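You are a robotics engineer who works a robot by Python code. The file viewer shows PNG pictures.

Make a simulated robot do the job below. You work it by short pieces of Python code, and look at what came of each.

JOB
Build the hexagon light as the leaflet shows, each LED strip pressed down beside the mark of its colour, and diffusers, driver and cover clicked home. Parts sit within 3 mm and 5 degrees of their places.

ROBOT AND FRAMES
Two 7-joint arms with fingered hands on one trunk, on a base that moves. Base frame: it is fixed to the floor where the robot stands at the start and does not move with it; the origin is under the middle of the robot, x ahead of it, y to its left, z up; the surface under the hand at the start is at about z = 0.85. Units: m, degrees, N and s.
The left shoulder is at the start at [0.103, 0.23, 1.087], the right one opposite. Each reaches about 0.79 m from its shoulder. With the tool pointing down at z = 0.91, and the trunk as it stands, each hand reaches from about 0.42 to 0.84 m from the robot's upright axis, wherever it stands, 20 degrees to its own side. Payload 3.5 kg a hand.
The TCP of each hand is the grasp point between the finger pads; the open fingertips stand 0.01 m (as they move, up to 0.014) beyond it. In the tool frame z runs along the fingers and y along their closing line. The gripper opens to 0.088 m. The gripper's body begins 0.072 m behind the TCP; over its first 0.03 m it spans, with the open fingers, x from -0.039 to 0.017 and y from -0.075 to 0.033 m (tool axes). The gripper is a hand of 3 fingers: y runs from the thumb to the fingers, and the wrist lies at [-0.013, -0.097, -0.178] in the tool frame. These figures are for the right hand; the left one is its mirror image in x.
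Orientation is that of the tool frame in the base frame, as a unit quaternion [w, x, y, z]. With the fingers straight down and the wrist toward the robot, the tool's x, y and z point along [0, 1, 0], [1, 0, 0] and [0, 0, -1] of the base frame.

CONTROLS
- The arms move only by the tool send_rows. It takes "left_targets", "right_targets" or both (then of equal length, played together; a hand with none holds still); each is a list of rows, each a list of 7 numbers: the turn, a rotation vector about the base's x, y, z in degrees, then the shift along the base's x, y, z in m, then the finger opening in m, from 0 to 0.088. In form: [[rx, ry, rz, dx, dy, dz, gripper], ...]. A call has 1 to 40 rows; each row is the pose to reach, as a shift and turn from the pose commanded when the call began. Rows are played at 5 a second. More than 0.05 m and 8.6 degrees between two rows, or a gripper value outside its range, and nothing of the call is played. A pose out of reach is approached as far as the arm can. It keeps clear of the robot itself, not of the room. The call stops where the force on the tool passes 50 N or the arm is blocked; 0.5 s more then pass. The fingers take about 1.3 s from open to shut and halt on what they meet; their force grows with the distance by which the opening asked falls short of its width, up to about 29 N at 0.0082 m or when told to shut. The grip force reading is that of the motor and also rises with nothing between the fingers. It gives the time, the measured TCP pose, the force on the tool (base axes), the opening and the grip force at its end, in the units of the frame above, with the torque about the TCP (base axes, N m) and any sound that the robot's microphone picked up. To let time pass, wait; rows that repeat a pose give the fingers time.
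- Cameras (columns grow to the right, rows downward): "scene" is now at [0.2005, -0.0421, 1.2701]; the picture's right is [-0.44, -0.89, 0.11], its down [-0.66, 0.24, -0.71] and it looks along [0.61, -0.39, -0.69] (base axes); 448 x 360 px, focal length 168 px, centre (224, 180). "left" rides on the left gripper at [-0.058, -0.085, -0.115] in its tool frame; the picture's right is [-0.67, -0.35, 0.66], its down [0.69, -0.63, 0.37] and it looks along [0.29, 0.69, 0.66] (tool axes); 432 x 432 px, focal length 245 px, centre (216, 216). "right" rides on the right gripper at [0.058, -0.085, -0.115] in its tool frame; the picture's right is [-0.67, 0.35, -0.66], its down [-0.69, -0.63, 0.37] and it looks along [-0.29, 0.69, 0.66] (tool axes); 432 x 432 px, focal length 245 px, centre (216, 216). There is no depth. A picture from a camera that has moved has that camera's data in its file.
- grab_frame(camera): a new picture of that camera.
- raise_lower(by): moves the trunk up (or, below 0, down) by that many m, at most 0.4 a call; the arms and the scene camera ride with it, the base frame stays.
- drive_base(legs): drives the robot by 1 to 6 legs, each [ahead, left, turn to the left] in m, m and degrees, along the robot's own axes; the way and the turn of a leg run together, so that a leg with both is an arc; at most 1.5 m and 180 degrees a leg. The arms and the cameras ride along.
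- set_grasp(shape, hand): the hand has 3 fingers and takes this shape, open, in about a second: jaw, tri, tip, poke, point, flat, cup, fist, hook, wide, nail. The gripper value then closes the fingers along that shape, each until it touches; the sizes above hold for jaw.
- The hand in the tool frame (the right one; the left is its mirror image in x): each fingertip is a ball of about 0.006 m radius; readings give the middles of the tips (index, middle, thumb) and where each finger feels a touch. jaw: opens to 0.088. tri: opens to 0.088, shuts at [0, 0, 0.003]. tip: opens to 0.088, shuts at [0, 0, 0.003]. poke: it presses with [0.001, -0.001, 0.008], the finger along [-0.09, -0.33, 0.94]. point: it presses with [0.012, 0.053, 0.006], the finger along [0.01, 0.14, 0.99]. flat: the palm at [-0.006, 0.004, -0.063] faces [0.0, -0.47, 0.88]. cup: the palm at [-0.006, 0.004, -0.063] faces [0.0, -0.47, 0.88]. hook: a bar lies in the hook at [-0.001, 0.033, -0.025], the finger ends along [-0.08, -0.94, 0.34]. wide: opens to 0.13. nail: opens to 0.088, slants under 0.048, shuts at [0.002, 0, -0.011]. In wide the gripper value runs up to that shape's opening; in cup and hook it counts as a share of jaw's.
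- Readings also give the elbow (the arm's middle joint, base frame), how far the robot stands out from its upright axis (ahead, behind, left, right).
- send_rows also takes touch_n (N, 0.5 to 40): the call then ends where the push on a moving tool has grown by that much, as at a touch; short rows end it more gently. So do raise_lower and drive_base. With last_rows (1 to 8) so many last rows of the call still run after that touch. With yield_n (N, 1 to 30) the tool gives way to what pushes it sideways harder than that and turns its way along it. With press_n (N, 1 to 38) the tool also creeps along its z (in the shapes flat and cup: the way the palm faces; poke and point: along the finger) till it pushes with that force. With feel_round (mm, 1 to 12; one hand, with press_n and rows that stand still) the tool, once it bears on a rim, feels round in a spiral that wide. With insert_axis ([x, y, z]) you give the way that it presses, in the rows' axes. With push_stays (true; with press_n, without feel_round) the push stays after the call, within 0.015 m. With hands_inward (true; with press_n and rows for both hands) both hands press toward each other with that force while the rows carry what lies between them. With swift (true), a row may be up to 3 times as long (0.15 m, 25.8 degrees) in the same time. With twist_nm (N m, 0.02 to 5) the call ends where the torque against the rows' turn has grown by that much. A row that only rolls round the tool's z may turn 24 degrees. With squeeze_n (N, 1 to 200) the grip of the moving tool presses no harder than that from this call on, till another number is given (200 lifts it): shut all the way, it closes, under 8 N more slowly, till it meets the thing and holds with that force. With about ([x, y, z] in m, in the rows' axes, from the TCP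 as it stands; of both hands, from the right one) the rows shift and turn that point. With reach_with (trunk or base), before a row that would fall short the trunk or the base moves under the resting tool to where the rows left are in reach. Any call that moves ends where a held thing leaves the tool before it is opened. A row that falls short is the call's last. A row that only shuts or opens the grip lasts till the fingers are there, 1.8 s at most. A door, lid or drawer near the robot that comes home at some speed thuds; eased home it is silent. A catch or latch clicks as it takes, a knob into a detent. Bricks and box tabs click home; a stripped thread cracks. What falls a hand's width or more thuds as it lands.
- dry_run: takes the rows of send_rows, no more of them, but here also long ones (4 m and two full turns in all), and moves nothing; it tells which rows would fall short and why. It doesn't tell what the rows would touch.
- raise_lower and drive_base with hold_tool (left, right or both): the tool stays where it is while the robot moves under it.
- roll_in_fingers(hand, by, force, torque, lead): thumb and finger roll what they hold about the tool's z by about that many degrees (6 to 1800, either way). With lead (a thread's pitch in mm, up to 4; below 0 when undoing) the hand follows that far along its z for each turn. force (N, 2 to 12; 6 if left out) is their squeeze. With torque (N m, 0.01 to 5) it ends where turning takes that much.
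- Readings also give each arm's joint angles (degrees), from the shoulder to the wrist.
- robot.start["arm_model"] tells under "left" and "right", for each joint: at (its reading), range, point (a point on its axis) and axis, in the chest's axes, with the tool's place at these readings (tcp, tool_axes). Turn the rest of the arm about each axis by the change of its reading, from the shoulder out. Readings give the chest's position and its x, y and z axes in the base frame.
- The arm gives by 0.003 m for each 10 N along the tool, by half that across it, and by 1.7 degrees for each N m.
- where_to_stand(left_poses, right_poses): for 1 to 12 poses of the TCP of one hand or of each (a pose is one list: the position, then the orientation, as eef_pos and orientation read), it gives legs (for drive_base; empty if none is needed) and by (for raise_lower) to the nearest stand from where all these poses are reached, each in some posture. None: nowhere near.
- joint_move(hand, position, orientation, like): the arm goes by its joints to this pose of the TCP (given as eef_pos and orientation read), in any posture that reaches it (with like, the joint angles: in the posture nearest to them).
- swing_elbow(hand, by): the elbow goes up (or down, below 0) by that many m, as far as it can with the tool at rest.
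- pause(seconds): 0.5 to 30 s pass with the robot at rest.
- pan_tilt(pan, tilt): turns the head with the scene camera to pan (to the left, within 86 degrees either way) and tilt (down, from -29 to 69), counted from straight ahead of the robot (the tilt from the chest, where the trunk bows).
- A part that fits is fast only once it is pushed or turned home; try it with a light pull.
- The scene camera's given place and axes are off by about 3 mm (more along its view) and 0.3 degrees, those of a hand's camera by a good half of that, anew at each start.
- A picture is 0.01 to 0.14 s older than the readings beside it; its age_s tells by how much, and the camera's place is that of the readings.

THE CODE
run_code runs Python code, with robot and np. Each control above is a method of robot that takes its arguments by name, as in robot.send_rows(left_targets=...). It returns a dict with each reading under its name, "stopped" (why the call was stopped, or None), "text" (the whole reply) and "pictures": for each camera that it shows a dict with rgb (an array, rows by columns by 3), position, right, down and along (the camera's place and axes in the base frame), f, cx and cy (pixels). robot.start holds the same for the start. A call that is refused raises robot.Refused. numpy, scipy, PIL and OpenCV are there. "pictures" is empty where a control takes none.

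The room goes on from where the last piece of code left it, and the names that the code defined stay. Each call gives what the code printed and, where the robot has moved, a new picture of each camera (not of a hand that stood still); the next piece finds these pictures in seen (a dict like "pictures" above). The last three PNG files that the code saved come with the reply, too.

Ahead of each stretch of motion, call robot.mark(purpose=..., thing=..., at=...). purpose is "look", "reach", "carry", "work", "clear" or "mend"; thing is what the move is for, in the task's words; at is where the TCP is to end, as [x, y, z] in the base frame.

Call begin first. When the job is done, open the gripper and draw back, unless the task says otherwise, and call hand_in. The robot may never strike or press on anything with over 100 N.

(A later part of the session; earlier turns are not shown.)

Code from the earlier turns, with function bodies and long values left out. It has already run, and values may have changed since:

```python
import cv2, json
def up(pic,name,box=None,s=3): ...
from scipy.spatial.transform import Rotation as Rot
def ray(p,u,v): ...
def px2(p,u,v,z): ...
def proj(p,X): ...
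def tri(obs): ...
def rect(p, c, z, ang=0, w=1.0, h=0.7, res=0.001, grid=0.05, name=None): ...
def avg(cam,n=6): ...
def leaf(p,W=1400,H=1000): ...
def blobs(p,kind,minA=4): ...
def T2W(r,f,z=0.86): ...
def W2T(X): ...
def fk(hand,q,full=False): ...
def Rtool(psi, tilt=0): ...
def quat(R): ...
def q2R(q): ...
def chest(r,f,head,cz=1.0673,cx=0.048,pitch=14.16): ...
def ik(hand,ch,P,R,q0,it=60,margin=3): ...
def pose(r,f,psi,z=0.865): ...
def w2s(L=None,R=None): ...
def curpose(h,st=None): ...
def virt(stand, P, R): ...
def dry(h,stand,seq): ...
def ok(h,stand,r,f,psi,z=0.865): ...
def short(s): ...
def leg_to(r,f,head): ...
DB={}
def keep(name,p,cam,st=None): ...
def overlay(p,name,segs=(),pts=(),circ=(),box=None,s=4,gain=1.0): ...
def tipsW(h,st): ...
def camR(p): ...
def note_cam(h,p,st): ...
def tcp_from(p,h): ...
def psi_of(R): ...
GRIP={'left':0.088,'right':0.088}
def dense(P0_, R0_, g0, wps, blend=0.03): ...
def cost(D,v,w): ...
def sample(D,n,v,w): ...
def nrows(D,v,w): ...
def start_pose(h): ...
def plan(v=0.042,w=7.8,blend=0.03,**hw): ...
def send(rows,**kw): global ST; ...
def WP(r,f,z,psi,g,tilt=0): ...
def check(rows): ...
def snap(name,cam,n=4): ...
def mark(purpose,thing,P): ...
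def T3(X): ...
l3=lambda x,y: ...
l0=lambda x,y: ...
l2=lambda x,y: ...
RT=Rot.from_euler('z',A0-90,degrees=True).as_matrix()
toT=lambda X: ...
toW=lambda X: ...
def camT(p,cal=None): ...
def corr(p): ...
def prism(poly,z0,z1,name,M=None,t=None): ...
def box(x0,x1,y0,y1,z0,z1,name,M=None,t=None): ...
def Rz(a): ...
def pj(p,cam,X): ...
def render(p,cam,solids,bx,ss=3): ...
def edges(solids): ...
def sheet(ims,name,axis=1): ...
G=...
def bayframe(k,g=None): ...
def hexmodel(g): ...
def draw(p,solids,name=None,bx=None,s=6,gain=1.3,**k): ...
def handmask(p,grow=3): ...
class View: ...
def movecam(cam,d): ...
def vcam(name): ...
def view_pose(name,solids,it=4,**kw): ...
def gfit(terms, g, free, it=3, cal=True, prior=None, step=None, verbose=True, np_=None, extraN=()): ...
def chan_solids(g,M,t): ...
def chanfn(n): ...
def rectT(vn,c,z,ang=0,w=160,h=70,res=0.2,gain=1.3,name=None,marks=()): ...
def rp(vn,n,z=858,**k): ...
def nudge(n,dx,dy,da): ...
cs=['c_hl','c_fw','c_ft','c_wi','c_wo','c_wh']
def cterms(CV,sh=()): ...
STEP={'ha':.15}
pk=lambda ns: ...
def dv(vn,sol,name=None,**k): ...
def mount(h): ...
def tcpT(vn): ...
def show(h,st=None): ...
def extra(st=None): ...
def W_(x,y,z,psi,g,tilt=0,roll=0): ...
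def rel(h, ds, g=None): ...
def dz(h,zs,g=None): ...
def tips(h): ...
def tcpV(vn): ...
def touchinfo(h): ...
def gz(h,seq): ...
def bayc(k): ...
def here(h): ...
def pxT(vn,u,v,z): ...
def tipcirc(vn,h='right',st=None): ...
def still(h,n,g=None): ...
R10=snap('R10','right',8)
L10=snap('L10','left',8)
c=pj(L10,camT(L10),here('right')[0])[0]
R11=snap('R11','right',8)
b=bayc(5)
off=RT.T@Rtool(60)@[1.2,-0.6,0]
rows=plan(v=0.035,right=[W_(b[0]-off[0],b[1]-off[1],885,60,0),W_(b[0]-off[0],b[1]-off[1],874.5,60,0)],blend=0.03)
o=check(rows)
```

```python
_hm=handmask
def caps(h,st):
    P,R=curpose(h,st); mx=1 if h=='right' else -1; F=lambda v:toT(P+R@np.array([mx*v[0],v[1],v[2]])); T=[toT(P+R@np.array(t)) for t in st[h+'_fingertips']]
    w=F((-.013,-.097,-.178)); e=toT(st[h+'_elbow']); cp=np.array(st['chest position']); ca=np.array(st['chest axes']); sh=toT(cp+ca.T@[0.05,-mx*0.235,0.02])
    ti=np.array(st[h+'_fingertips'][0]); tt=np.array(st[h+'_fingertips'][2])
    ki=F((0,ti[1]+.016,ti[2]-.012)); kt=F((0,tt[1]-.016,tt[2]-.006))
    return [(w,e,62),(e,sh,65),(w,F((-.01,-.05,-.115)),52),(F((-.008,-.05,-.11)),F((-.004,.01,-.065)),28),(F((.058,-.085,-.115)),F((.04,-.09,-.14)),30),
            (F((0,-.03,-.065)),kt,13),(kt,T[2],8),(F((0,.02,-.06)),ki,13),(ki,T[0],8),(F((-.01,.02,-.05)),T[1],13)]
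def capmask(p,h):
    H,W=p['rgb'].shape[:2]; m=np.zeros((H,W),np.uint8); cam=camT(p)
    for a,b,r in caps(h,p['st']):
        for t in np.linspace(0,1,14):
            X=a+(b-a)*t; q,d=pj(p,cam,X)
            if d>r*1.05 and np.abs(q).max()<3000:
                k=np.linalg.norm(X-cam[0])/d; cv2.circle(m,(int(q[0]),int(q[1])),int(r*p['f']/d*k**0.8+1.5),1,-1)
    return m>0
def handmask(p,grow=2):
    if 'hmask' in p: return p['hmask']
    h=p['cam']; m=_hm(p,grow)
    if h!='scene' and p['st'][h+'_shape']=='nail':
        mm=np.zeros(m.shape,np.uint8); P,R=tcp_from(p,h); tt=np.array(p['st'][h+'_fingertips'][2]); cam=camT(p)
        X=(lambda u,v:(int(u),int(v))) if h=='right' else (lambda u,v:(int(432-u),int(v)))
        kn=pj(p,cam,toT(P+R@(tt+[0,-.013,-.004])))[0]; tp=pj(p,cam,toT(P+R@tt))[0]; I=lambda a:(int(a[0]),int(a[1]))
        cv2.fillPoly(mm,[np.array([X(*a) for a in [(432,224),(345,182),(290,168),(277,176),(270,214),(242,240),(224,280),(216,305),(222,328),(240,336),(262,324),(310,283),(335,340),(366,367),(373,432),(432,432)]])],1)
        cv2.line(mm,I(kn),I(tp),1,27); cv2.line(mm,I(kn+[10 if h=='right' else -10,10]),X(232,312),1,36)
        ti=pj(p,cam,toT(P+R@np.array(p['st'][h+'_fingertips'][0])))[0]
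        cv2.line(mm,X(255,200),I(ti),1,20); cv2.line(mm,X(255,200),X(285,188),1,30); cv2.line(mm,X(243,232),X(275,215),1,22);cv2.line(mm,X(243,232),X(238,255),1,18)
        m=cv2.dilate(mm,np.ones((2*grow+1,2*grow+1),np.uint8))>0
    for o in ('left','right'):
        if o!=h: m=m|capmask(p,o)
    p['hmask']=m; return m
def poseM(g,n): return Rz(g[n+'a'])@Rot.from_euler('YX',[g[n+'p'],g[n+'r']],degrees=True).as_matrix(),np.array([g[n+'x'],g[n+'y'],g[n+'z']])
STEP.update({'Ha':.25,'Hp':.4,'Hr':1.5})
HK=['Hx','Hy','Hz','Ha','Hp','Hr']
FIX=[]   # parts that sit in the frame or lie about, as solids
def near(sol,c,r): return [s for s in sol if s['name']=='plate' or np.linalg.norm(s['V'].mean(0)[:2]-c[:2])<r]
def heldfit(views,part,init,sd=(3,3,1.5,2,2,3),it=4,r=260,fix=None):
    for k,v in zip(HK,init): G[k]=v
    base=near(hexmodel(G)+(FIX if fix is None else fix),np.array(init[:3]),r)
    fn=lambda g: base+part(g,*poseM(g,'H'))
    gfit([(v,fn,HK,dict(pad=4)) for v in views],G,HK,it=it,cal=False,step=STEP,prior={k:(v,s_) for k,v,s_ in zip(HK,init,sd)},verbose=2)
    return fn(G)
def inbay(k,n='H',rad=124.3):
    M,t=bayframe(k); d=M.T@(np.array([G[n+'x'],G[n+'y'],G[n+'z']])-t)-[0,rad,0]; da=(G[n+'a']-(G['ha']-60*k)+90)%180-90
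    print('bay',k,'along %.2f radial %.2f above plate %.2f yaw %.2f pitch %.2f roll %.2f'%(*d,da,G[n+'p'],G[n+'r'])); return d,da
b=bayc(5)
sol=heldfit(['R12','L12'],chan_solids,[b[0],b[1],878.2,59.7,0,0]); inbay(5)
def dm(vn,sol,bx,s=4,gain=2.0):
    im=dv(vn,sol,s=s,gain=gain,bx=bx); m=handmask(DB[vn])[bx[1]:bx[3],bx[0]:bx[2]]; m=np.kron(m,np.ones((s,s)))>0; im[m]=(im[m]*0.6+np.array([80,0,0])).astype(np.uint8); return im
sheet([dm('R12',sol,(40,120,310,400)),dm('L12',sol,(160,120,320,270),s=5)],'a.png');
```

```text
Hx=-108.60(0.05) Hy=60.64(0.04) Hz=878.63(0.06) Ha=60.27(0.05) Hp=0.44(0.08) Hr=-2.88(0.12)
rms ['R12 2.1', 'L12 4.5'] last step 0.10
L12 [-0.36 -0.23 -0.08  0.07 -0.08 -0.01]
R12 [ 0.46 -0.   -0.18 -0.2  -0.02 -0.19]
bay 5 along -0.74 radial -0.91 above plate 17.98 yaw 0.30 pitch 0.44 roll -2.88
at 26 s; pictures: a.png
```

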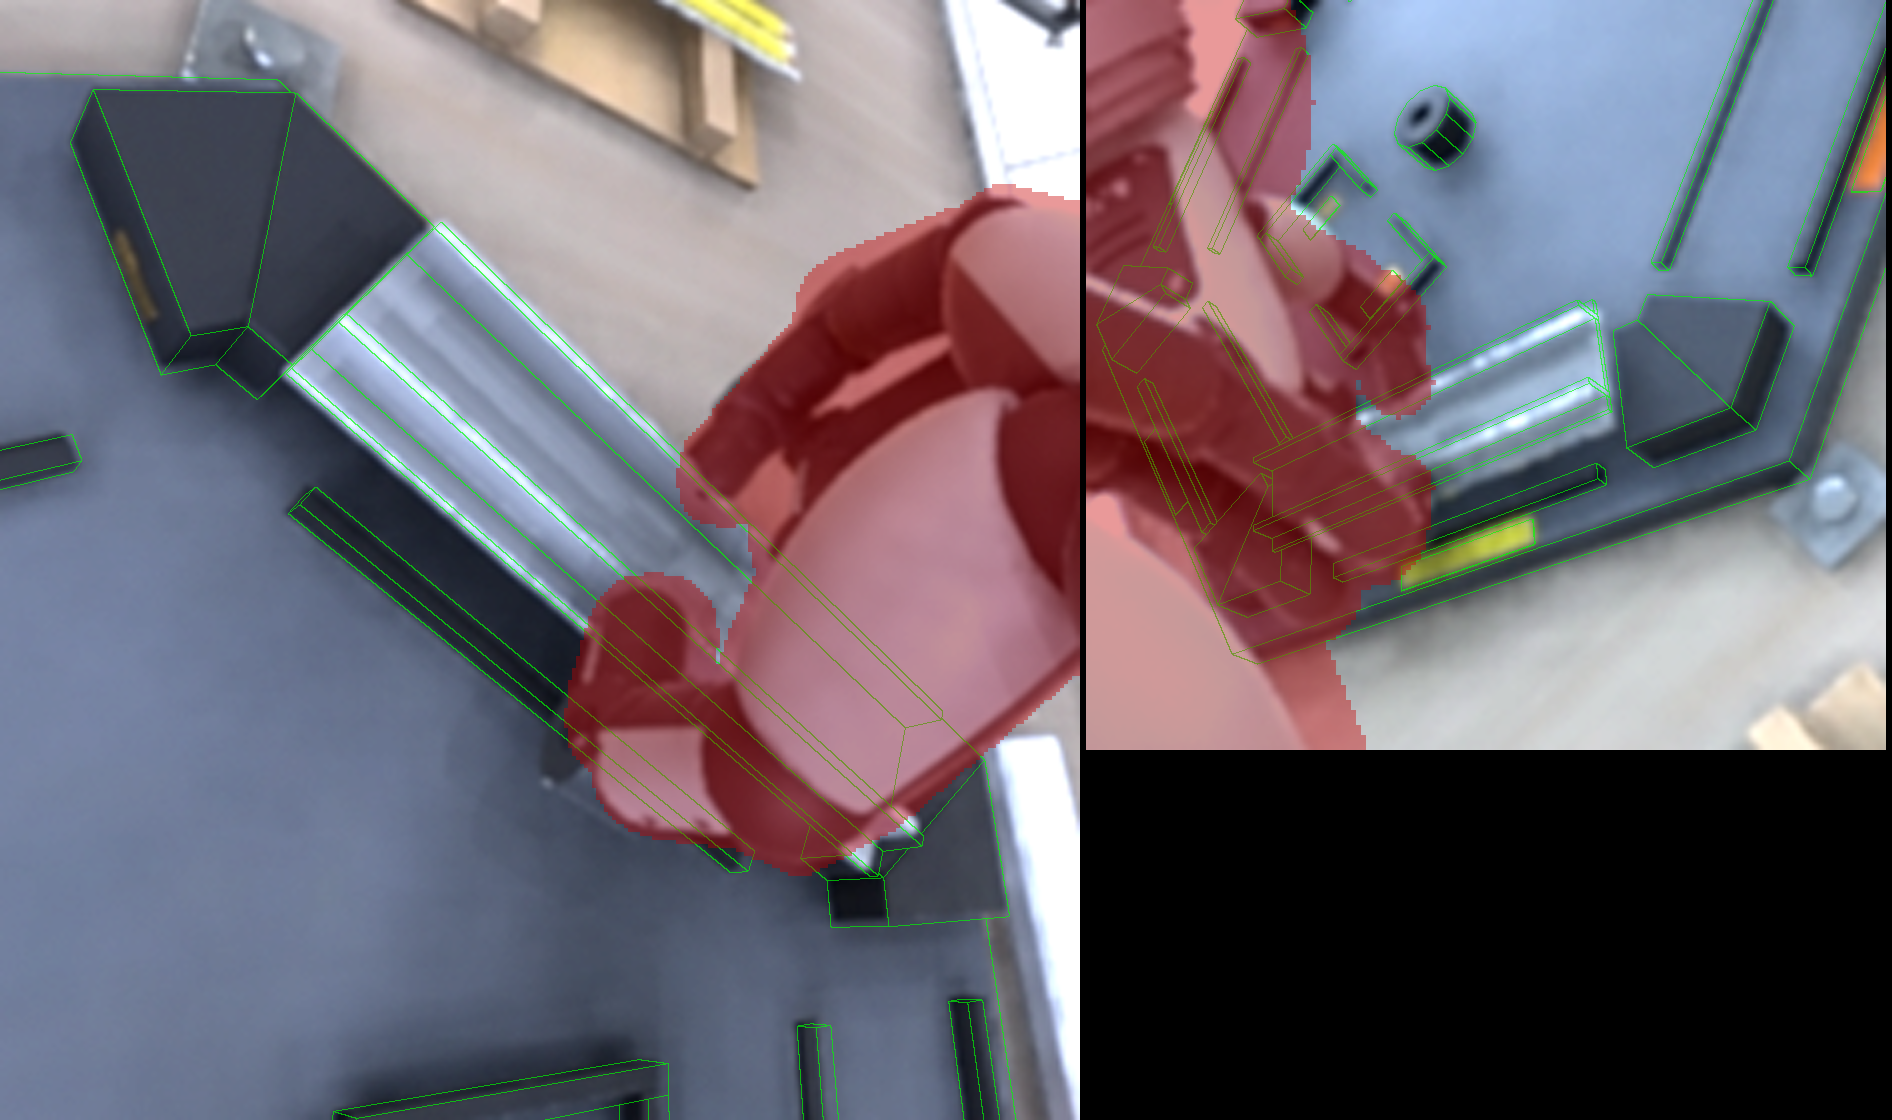

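```python
sheet([dv('L12',sol,s=14,gain=1.8,bx=(220,170,285,230),plain=True),dv('L12',sol,s=14,gain=1.8,bx=(220,170,285,230))],'a.png');
print(vcam('L12')[0],vcam('R12')[0])
```

```text
[-346.3017   -5.0678 1102.4773] [-65.6201 -28.6508 990.6632]
at 26 s; pictures: a.png
```

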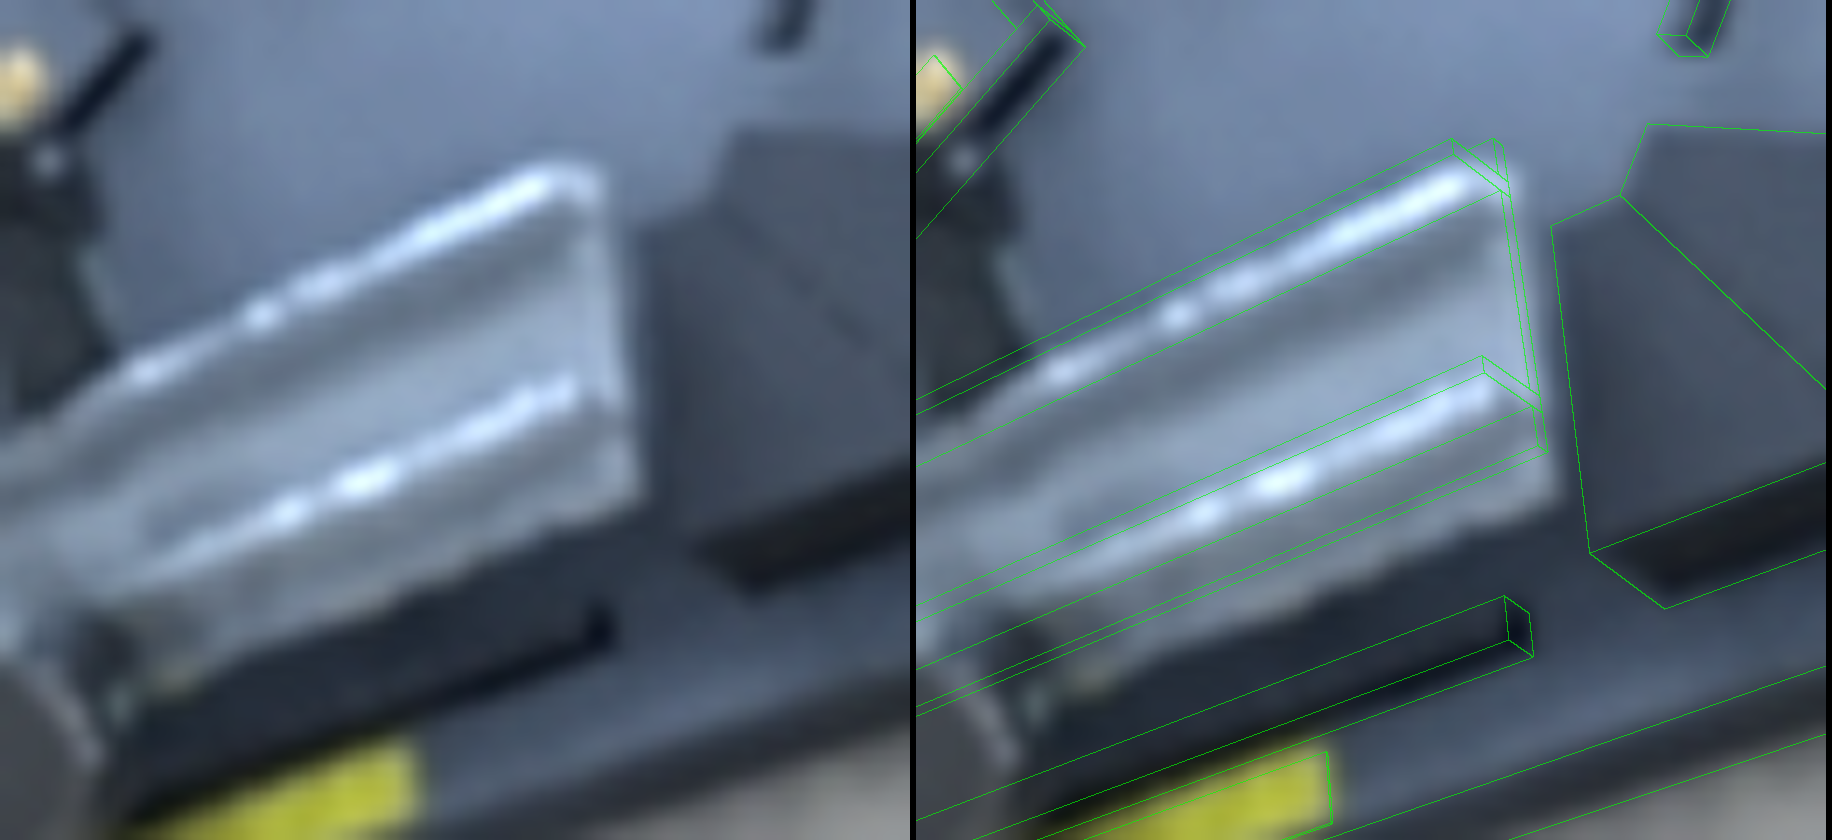

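```python
M,t=bayframe(5); c=M@[-0.7,124.3+0.7,16.2]+t
sol=heldfit(['R12','L12'],chan_solids,[c[0],c[1],c[2],60.2,0.3,0],it=5); inbay(5)
sheet([dv('R12',sol,s=5,gain=1.8,bx=(100,165,280,345)),dv('L12',sol,s=14,gain=1.8,bx=(220,170,285,230))],'a.png');
```

```text
Hx=-109.74(0.04) Hy=61.23(0.05) Hz=876.95(0.05) Ha=60.13(0.05) Hp=0.21(0.07) Hr=-1.66(0.12)
rms ['R12 2.0', 'L12 4.4'] last step 0.06
L12 [-0.49 -1.05 -0.55 -0.01 -0.11  0.12]
R12 [ 0.69  0.15 -0.15 -0.22 -0.04 -0.16]
bay 5 along -0.79 radial 0.37 above plate 16.30 yaw 0.16 pitch 0.21 roll -1.66
at 26 s; pictures: a.png
```

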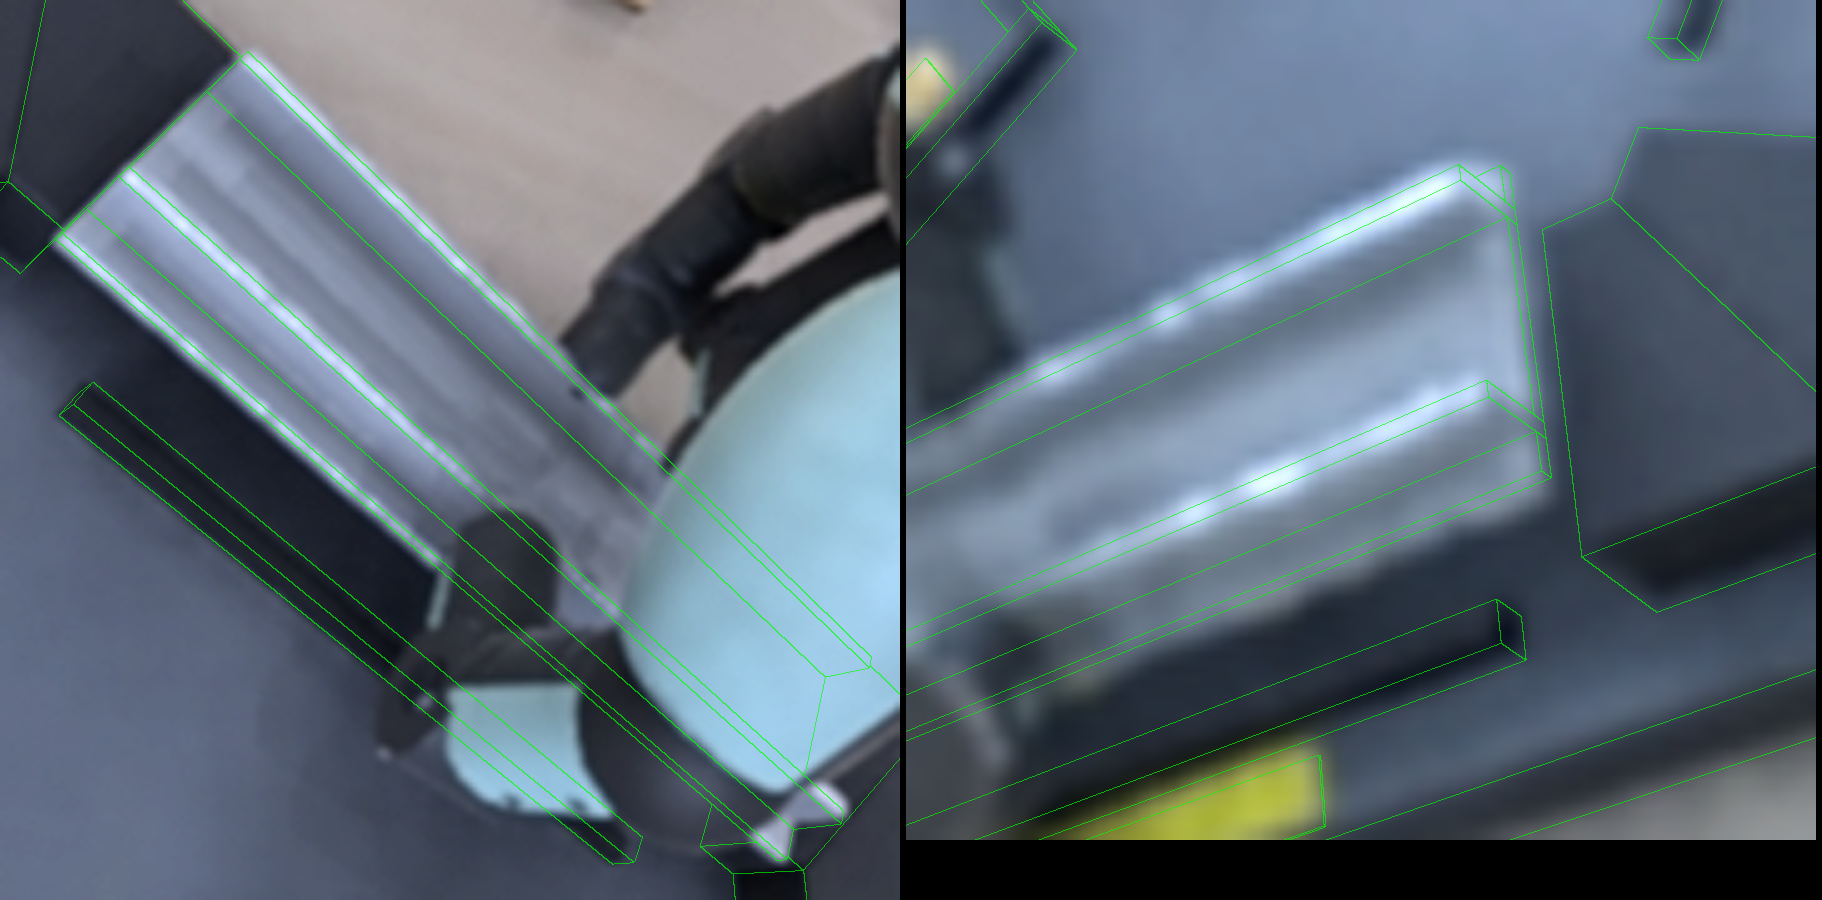

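```python
base=near(hexmodel(G),bayc(5),260)
def fnH(g): return base+chan_solids(g,*poseM(g,'H'))
G.update(c_fw=17.,c_ft=1.5)
CV2={'c5':['R7','R8','R9'],'c1':['L3','L0','R12','L7'],'c2':['R2'],'c3':['R2']}
focH=lambda g: chan_solids(g,*poseM(g,'H'))
terms=[(v,fnH,HK+cs,dict(pad=4,focus=focH)) for v in ('R12','L12')]+[(v,lambda g:base,[],dict(pad=4)) for v in ()]
terms+=[(v,fnH,[],dict(pad=4)) for v in ('R12','L12')]+cterms(CV2,cs)+[(v,hexmodel,[],{}) for v in ('R7','R8','R9','L3','L7')]
gfit(terms,G,HK+cs+pk(CV2),it=4,cal=False,step=STEP,verbose=2); inbay(5)
sol=fnH(G)
sheet([dv('R12',sol,s=5,gain=1.8,bx=(100,165,280,345)),dv('L12',sol,s=14,gain=1.8,bx=(220,170,285,230))],'a.png');
sheet([dv('R12',chanfn('c1')(G),s=8,gain=1.5,bx=(0,0,120,90)),dv('R7',chanfn('c5')(G),s=6,gain=1.5)],'b.png');
```

```text
Hx=-110.22(0.06) Hy=61.45(0.09) Hz=876.79(0.10) Ha=60.39(0.08) Hp=0.52(0.12) Hr=0.18(0.24) c_hl=57.03(0.08) c_fw=16.53(0.04) c_ft=3.17(0.07) c_wi=9.81(0.03) c_wo=12.16(0.03) c_wh=8.91(0.05) c5x=181.23(0.08) c5y=126.64(0.08) c5a=42.73(0.03) c1x=-260.70(0.06) c1y=-70.81(0.20) c1a=85.83(0.06) c2x=360.71(0.41) c2y=-77.72(0.59) c2a=96.85(0.08) c3x=473.88(0.61) c3y=-28.07(0.61) c3a=-40.18(0.11)
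rms ['R12 4.4', 'L12 7.3', 'R12 2.0', 'L12 4.4', 'R7 6.4', 'R8 5.4', 'R9 5.0', 'L3 7.8', 'L0 6.3', 'R12 4.9', 'L7 7.8', 'R2 8.0', 'R2 7.1', 'R7 2.7', 'R8 2.9', 'R9 2.6', 'L3 4.1', 'L7 4.2'] last step 0.09
L0 [-0.1   0.15  0.12 -0.02 -0.02  0.04]
L12 [-0.37 -0.89 -0.26  0.02 -0.09  0.06]
L3 [ 0.41 -0.1   0.19  0.02 -0.04  0.  ]
L7 [-0.65  0.35  0.1   0.06 -0.05  0.06]
R12 [ 0.55  0.67 -0.4  -0.07  0.03 -0.12]
R2 [ 0.41 -1.5  -0.66  0.02  0.01 -0.35]
R7 [ 0.58 -1.41  0.39 -0.07 -0.11  0.1 ]
R8 [ 0.85 -1.02 -0.42  0.02  0.12 -0.03]
R9 [ 0.58 -0.39 -0.79 -0.05 -0.14 -0.06]
bay 5 along -0.84 radial 0.89 above plate 16.14 yaw 0.42 pitch 0.52 roll 0.18
at 26 s; pictures: a.png, b.png
```

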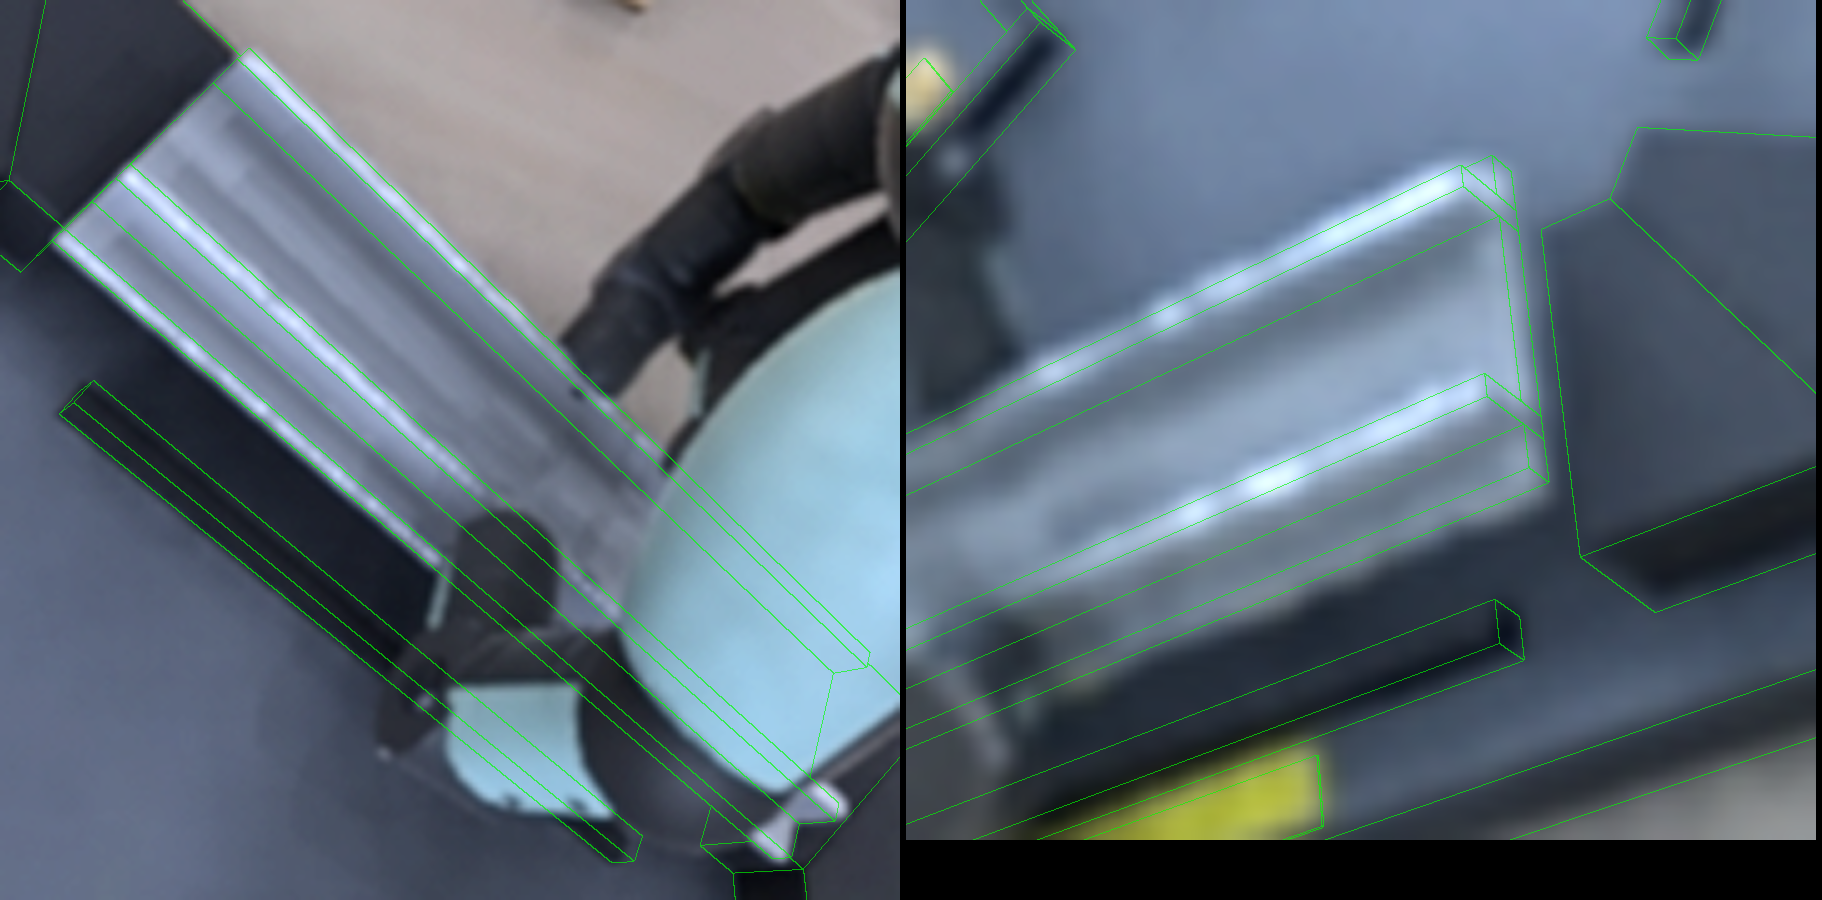

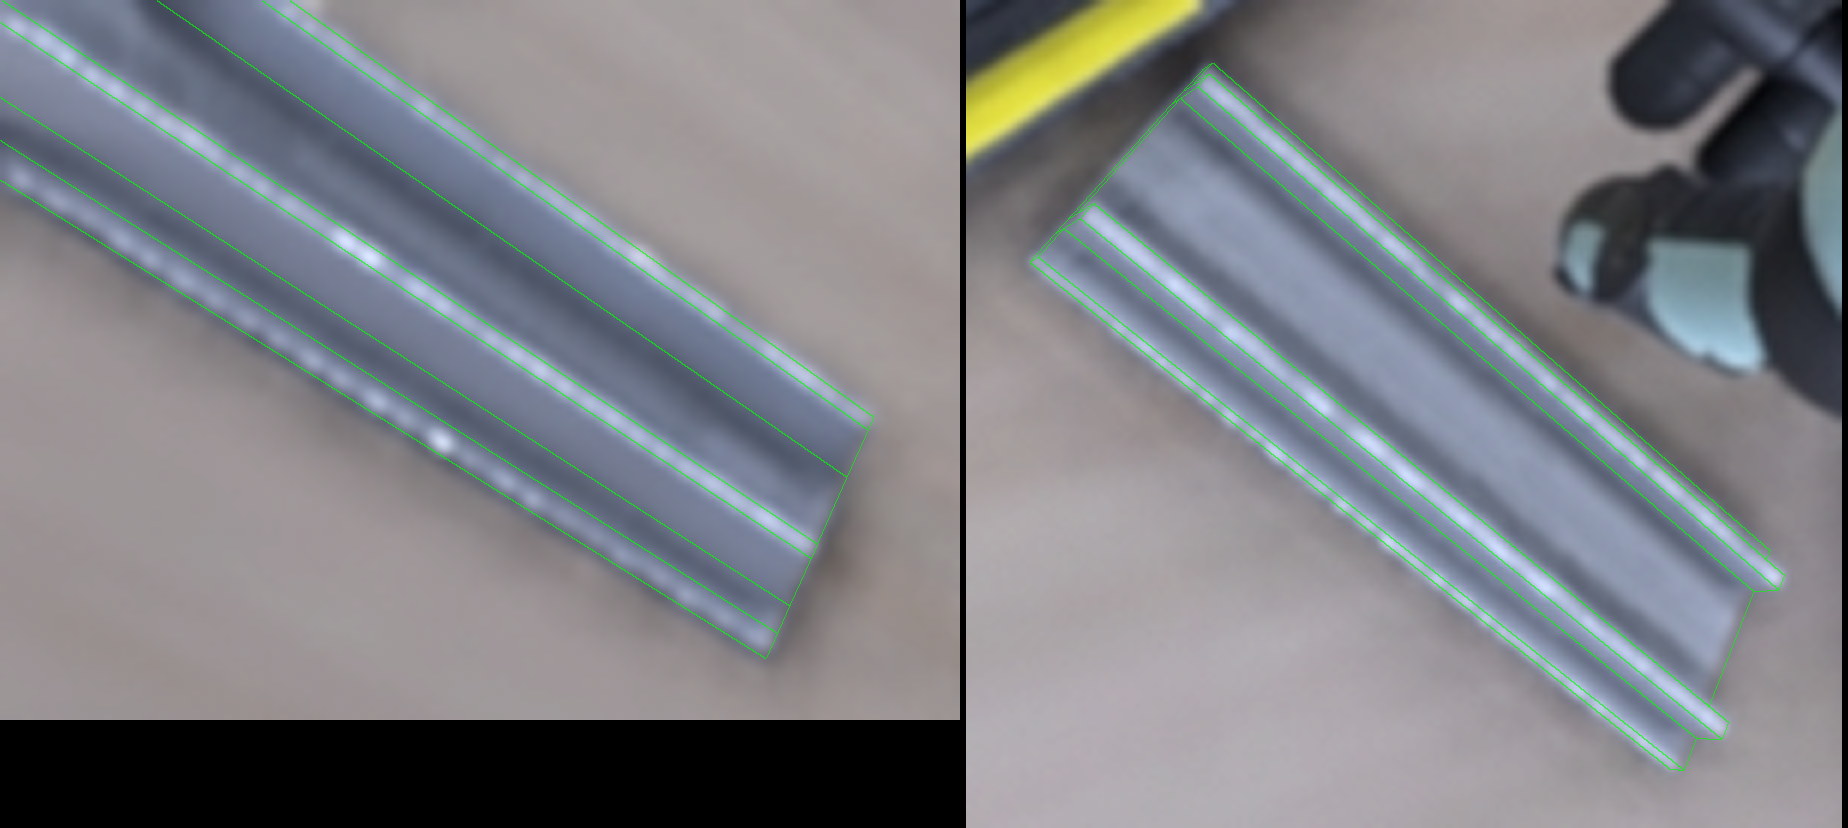

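```python
G.update(c_fw=17.0,c_ft=1.8,c_wi=9.95,c_wo=12.05,c_wh=8.9)
def chan_solids(g,M,t):
    L=g['c_hl']; fw=g['c_fw']; S_=[box(-L,L,-g['c_wi'],g['c_wi'],0,g['c_ft'],'floor',M,t)]
    for s in (1,-1):
        B=lambda y0,y1,z,n: box(-L,L,min(s*y0,s*y1),max(s*y0,s*y1),0,z,n,M,t)
        S_+=[B(g['c_wo'],fw-1.3,g['c_ft'],'foot'),B(fw-1.3,fw,g['c_ft'],'edge'),B(g['c_wi'],g['c_wo'],g['c_wh'],'wall')]
    return S_
def bayrows(h,k,seq,about=None):
    # seq of (along, radial, up, yaw[, grip]) in the bay's axes, mm and degrees
    M,_=bayframe(k); out=[]
    for s in seq:
        d=RT@M@np.array(s[:3],float)/1000; out.append([0.,0.,float(s[3])]+[float(v) for v in d]+[float(s[4] if len(s)>4 else GRIP[h])])
    return {h+'_targets':out}
send(bayrows('right',5,[(0.8,-0.7,-1.5,-.3),(0.8,-0.7,-3,-.3),(0.8,-0.7,-5.5,-.3),(0.8,-0.7,-8,-.3),(0.8,-0.7,-10,-.3)]),touch_n=3); touchinfo('right')
R13=snap('R13','right',6);L13=snap('L13','left',6)
M,t=bayframe(5); c=M@[0,124.3,6.2]+t
sol=heldfit(['R13','L13'],chan_solids,[c[0],c[1],c[2],60.0,0.3,0],it=4); inbay(5)
sheet([dv('R13',sol,s=5,gain=1.8,bx=(100,165,280,345),plain=True),dv('L13',sol,s=14,gain=1.8,bx=(220,170,285,230))],'a.png');
```

```text
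right cam [-108.4   65.6  864.9] rd [-107.8   65.5  866. ] psi 59.80 zax [-0.45 -0.3 ] w 0.0203 ff 4.8 F [-0.8 -0.   2.7] Tq [-0.01 -0.02 -0.01] q [86, 28, -63, 106, 81, -81, 58] stop None t 27.3
    {'right_touch': [[0.0017, 0.0119, -0.0102], None, [-0.0005, -0.0125, -0.0087]]}
   tips [[0.0018, 0.0149, -0.0106], [-0.0066, -0.0026, -0.0482], [0.0023, -0.0169, -0.0123]] ['right_touch: [[0.0017, 0.0119, -0.0102], -, [-0.0005, -0.0125, -0.0087]]']
Hx=-108.20(0.10) Hy=62.67(0.13) Hz=868.14(0.14) Ha=61.14(0.11) Hp=-1.66(0.17) Hr=3.34(0.29)
rms ['R13 2.3', 'L13 4.6'] last step 1.34
L13 [-0.67 -0.27 -0.06  0.06 -0.04 -0.  ]
R13 [-0.32  0.09 -1.58 -0.08 -0.02 -0.21]
bay 5 along 1.22 radial -0.24 above plate 7.49 yaw 1.17 pitch -1.66 roll 3.34
at 27 s; pictures: scene, right, a.png
```

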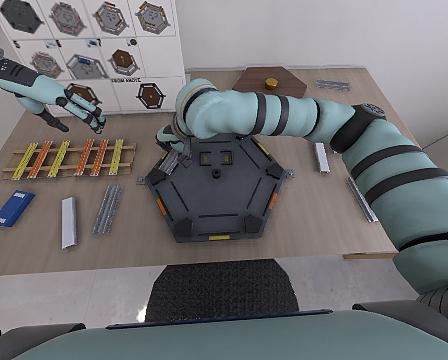

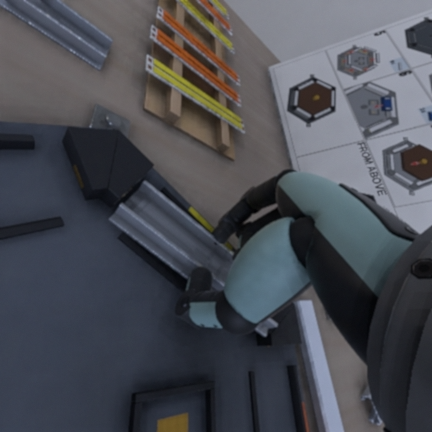

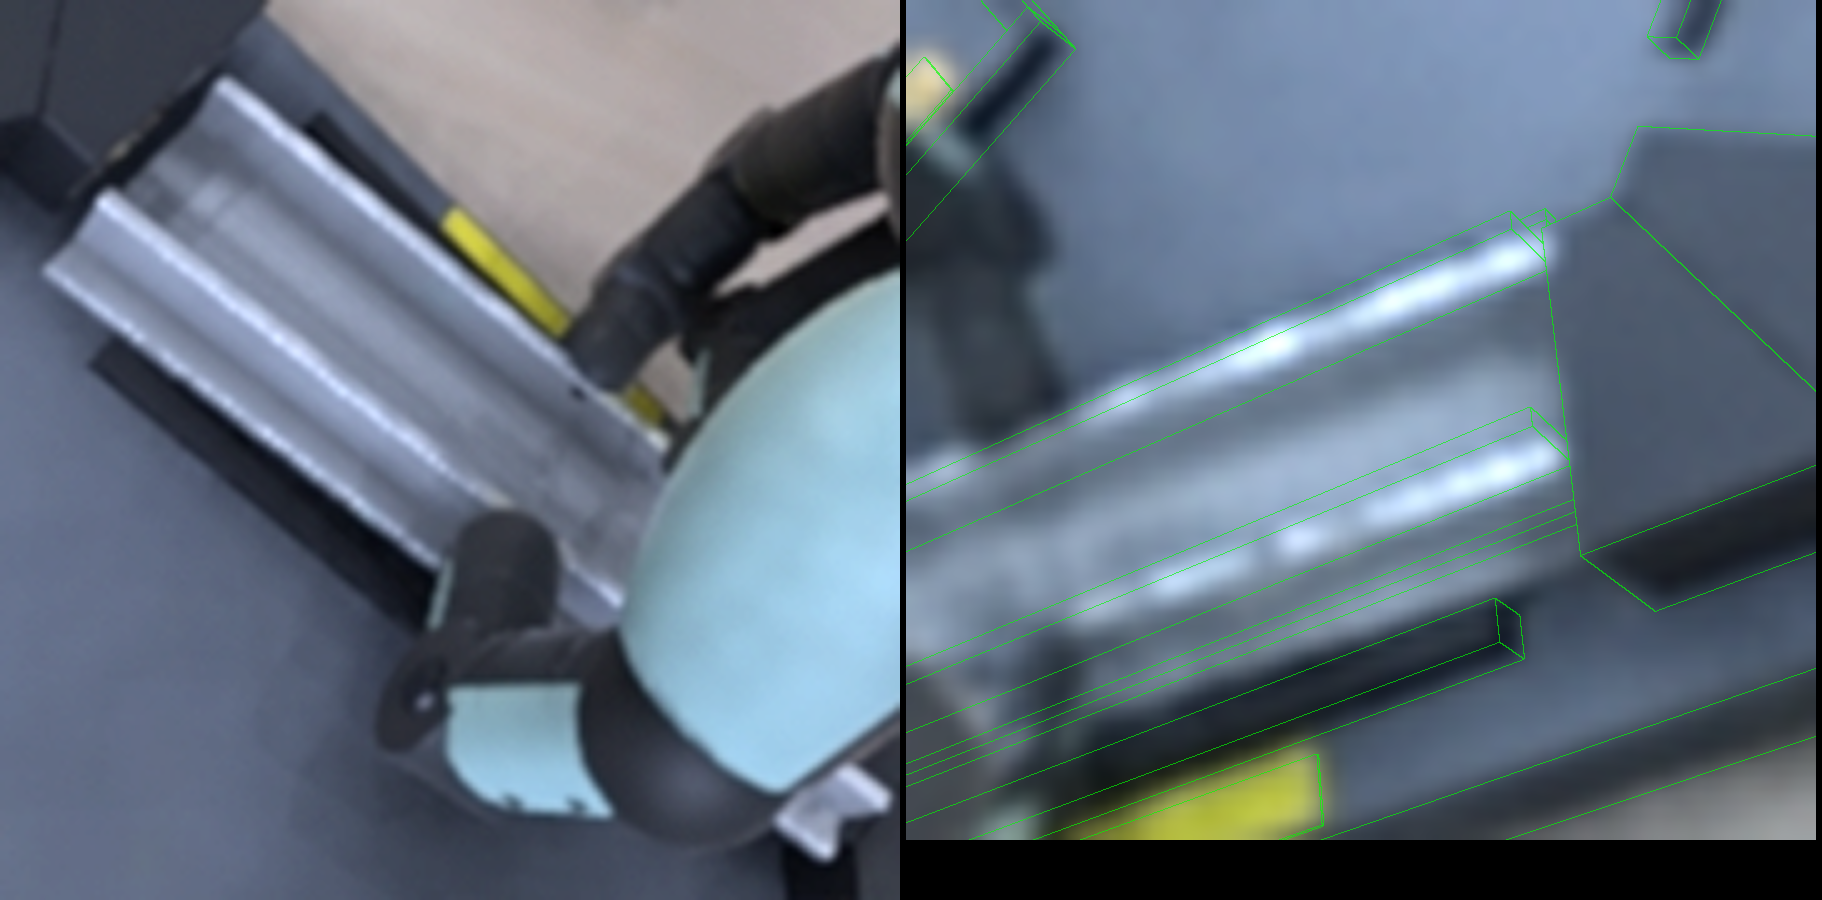

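```python
c=M@[1.0,124.3,6.6]+t
sol=heldfit(['R13','L13'],chan_solids,[c[0],c[1],c[2],60.0,-6,0],it=5); inbay(5)
def endgaps(k,hl,zs=(0,)):
    M,t=bayframe(k); Mh,th=poseM(G,'H')
    for z in zs: print('   ends (along,radial,height):',[((M.T@(Mh@[s*hl,0,z]+th-t))-[0,124.3,0]).round(2).tolist() for s in (-1,1)])
endgaps(5,G['c_hl'],(0,8.9))
sheet([dv('R13',sol,s=6,gain=1.8,bx=(100,165,290,350)),dv('L13',sol,s=10,gain=1.8,bx=(220,170,285,230))],'a.png');
```

```text
Hx=-108.02(0.05) Hy=63.44(0.05) Hz=867.86(0.06) Ha=59.90(0.06) Hp=-7.08(0.09) Hr=0.92(0.11)
rms ['R13 2.1', 'L13 4.4'] last step 0.22
L13 [-0.65 -0.11  0.04  0.1  -0.05  0.02]
R13 [ 0.22  0.29 -2.4  -0.19 -0.11 -0.06]
bay 5 along 1.98 radial -0.01 above plate 7.21 yaw -0.07 pitch -7.08 roll 0.92
   ends (along,radial,height): [[-54.61, 0.06, 0.18], [58.58, -0.09, 14.24]]
   ends (along,radial,height): [[-55.71, -0.08, 9.01], [57.48, -0.23, 23.07]]
at 27 s; pictures: a.png
```

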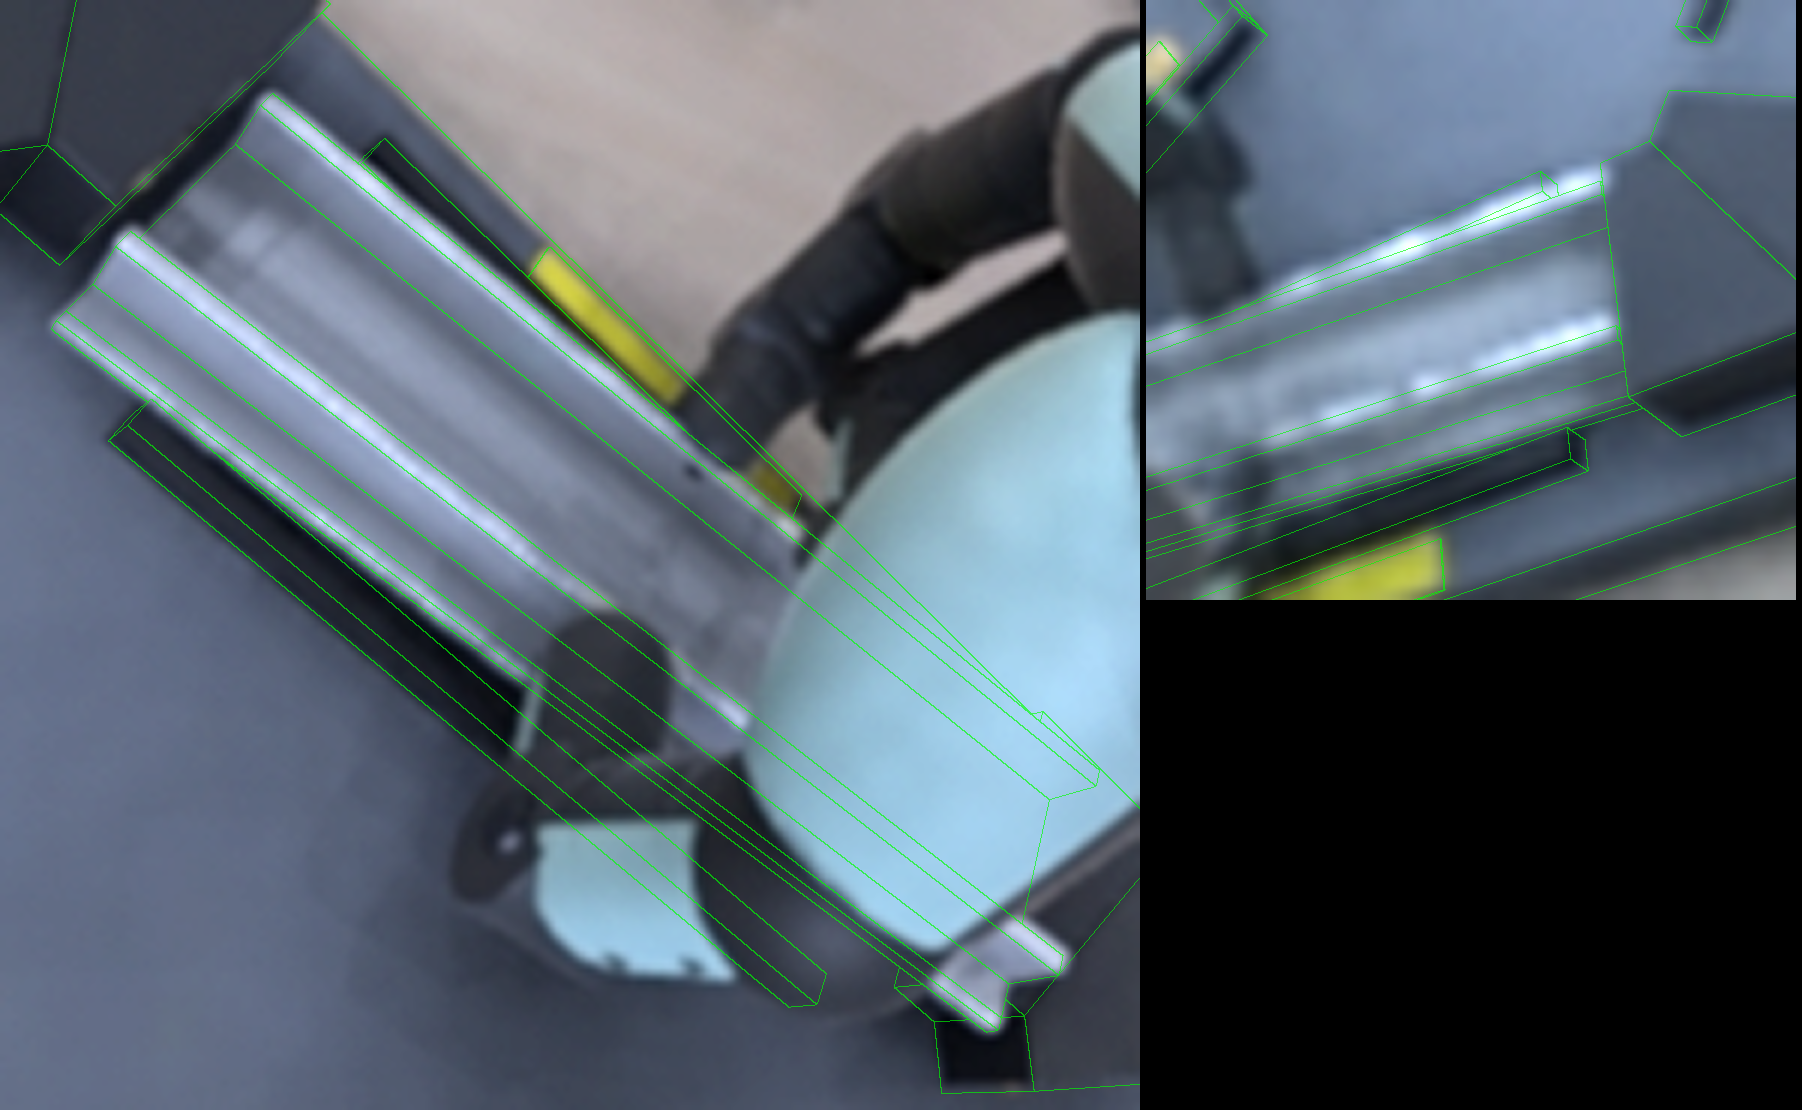

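```python
send(bayrows('right',5,[(-1,0,0.3,0),(-1.7,0,0.3,0),(-1.7,0,-1,0),(-1.7,0,-2.5,0),(-1.6,0,-4,0),(-1.5,0,-5.5,0),(-1.5,0,-6.5,0),(-1.5,0,-7.3,0)]),touch_n=5); touchinfo('right')
R14=snap('R14','right',6);L14=snap('L14','left',6)
c=M@[0,124.3,0.2]+t
sol=heldfit(['R14','L14'],chan_solids,[c[0],c[1],c[2],60.0,0,0],it=4); inbay(5)
sheet([dv('R14',sol,s=6,gain=1.8,bx=(100,165,290,350)),dv('L14',sol,s=10,gain=1.8,bx=(220,170,285,230))],'a.png');
```

```text
right cam [-107.9   63.7  866.9] rd [-107.3   64.1  865.9] psi 59.61 zax [-0.41 -0.2 ] w 0.0205 ff 5.2 F [-0.4 -0.2  1.6] Tq [-0.02  0.01 -0.02] q [86, 28, -63, 106, 81, -81, 58] stop stopped in row 5 (right hand): the force on the tool changed by as much as was asked; the commanded pose now lies on the row's line, as far along as the tool got t 28.9
    {'right_touch': [[0.0006, 0.0121, -0.0095], None, [-0.0001, -0.0134, -0.0101]], 'stopped in row 5 (right hand)': "the force on the tool changed by as much as was asked; the commanded pose now lies on the row's line, as far along as the tool got"}
   tips [[0.0018, 0.0149, -0.0106], [-0.0066, -0.0026, -0.0482], [0.0023, -0.0169, -0.0123]] ['right_touch: [[0.0006, 0.0121, -0.0095], -, [-0.0001, -0.0134, -0.0101]]']
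Hx=-108.07(0.08) Hy=62.49(0.09) Hz=862.26(0.03) Ha=60.19(0.07) Hp=-3.54(0.06) Hr=-0.21(0.18)
rms ['R14 2.2', 'L14 4.3'] last step 0.31
L14 [-0.61 -0.38  0.04  0.07 -0.04  0.02]
R14 [-0.22  0.44 -0.25 -0.11 -0.19 -0.11]
bay 5 along 1.14 radial -0.45 above plate 1.61 yaw 0.22 pitch -3.54 roll -0.21
at 29 s; pictures: scene, a.png
```

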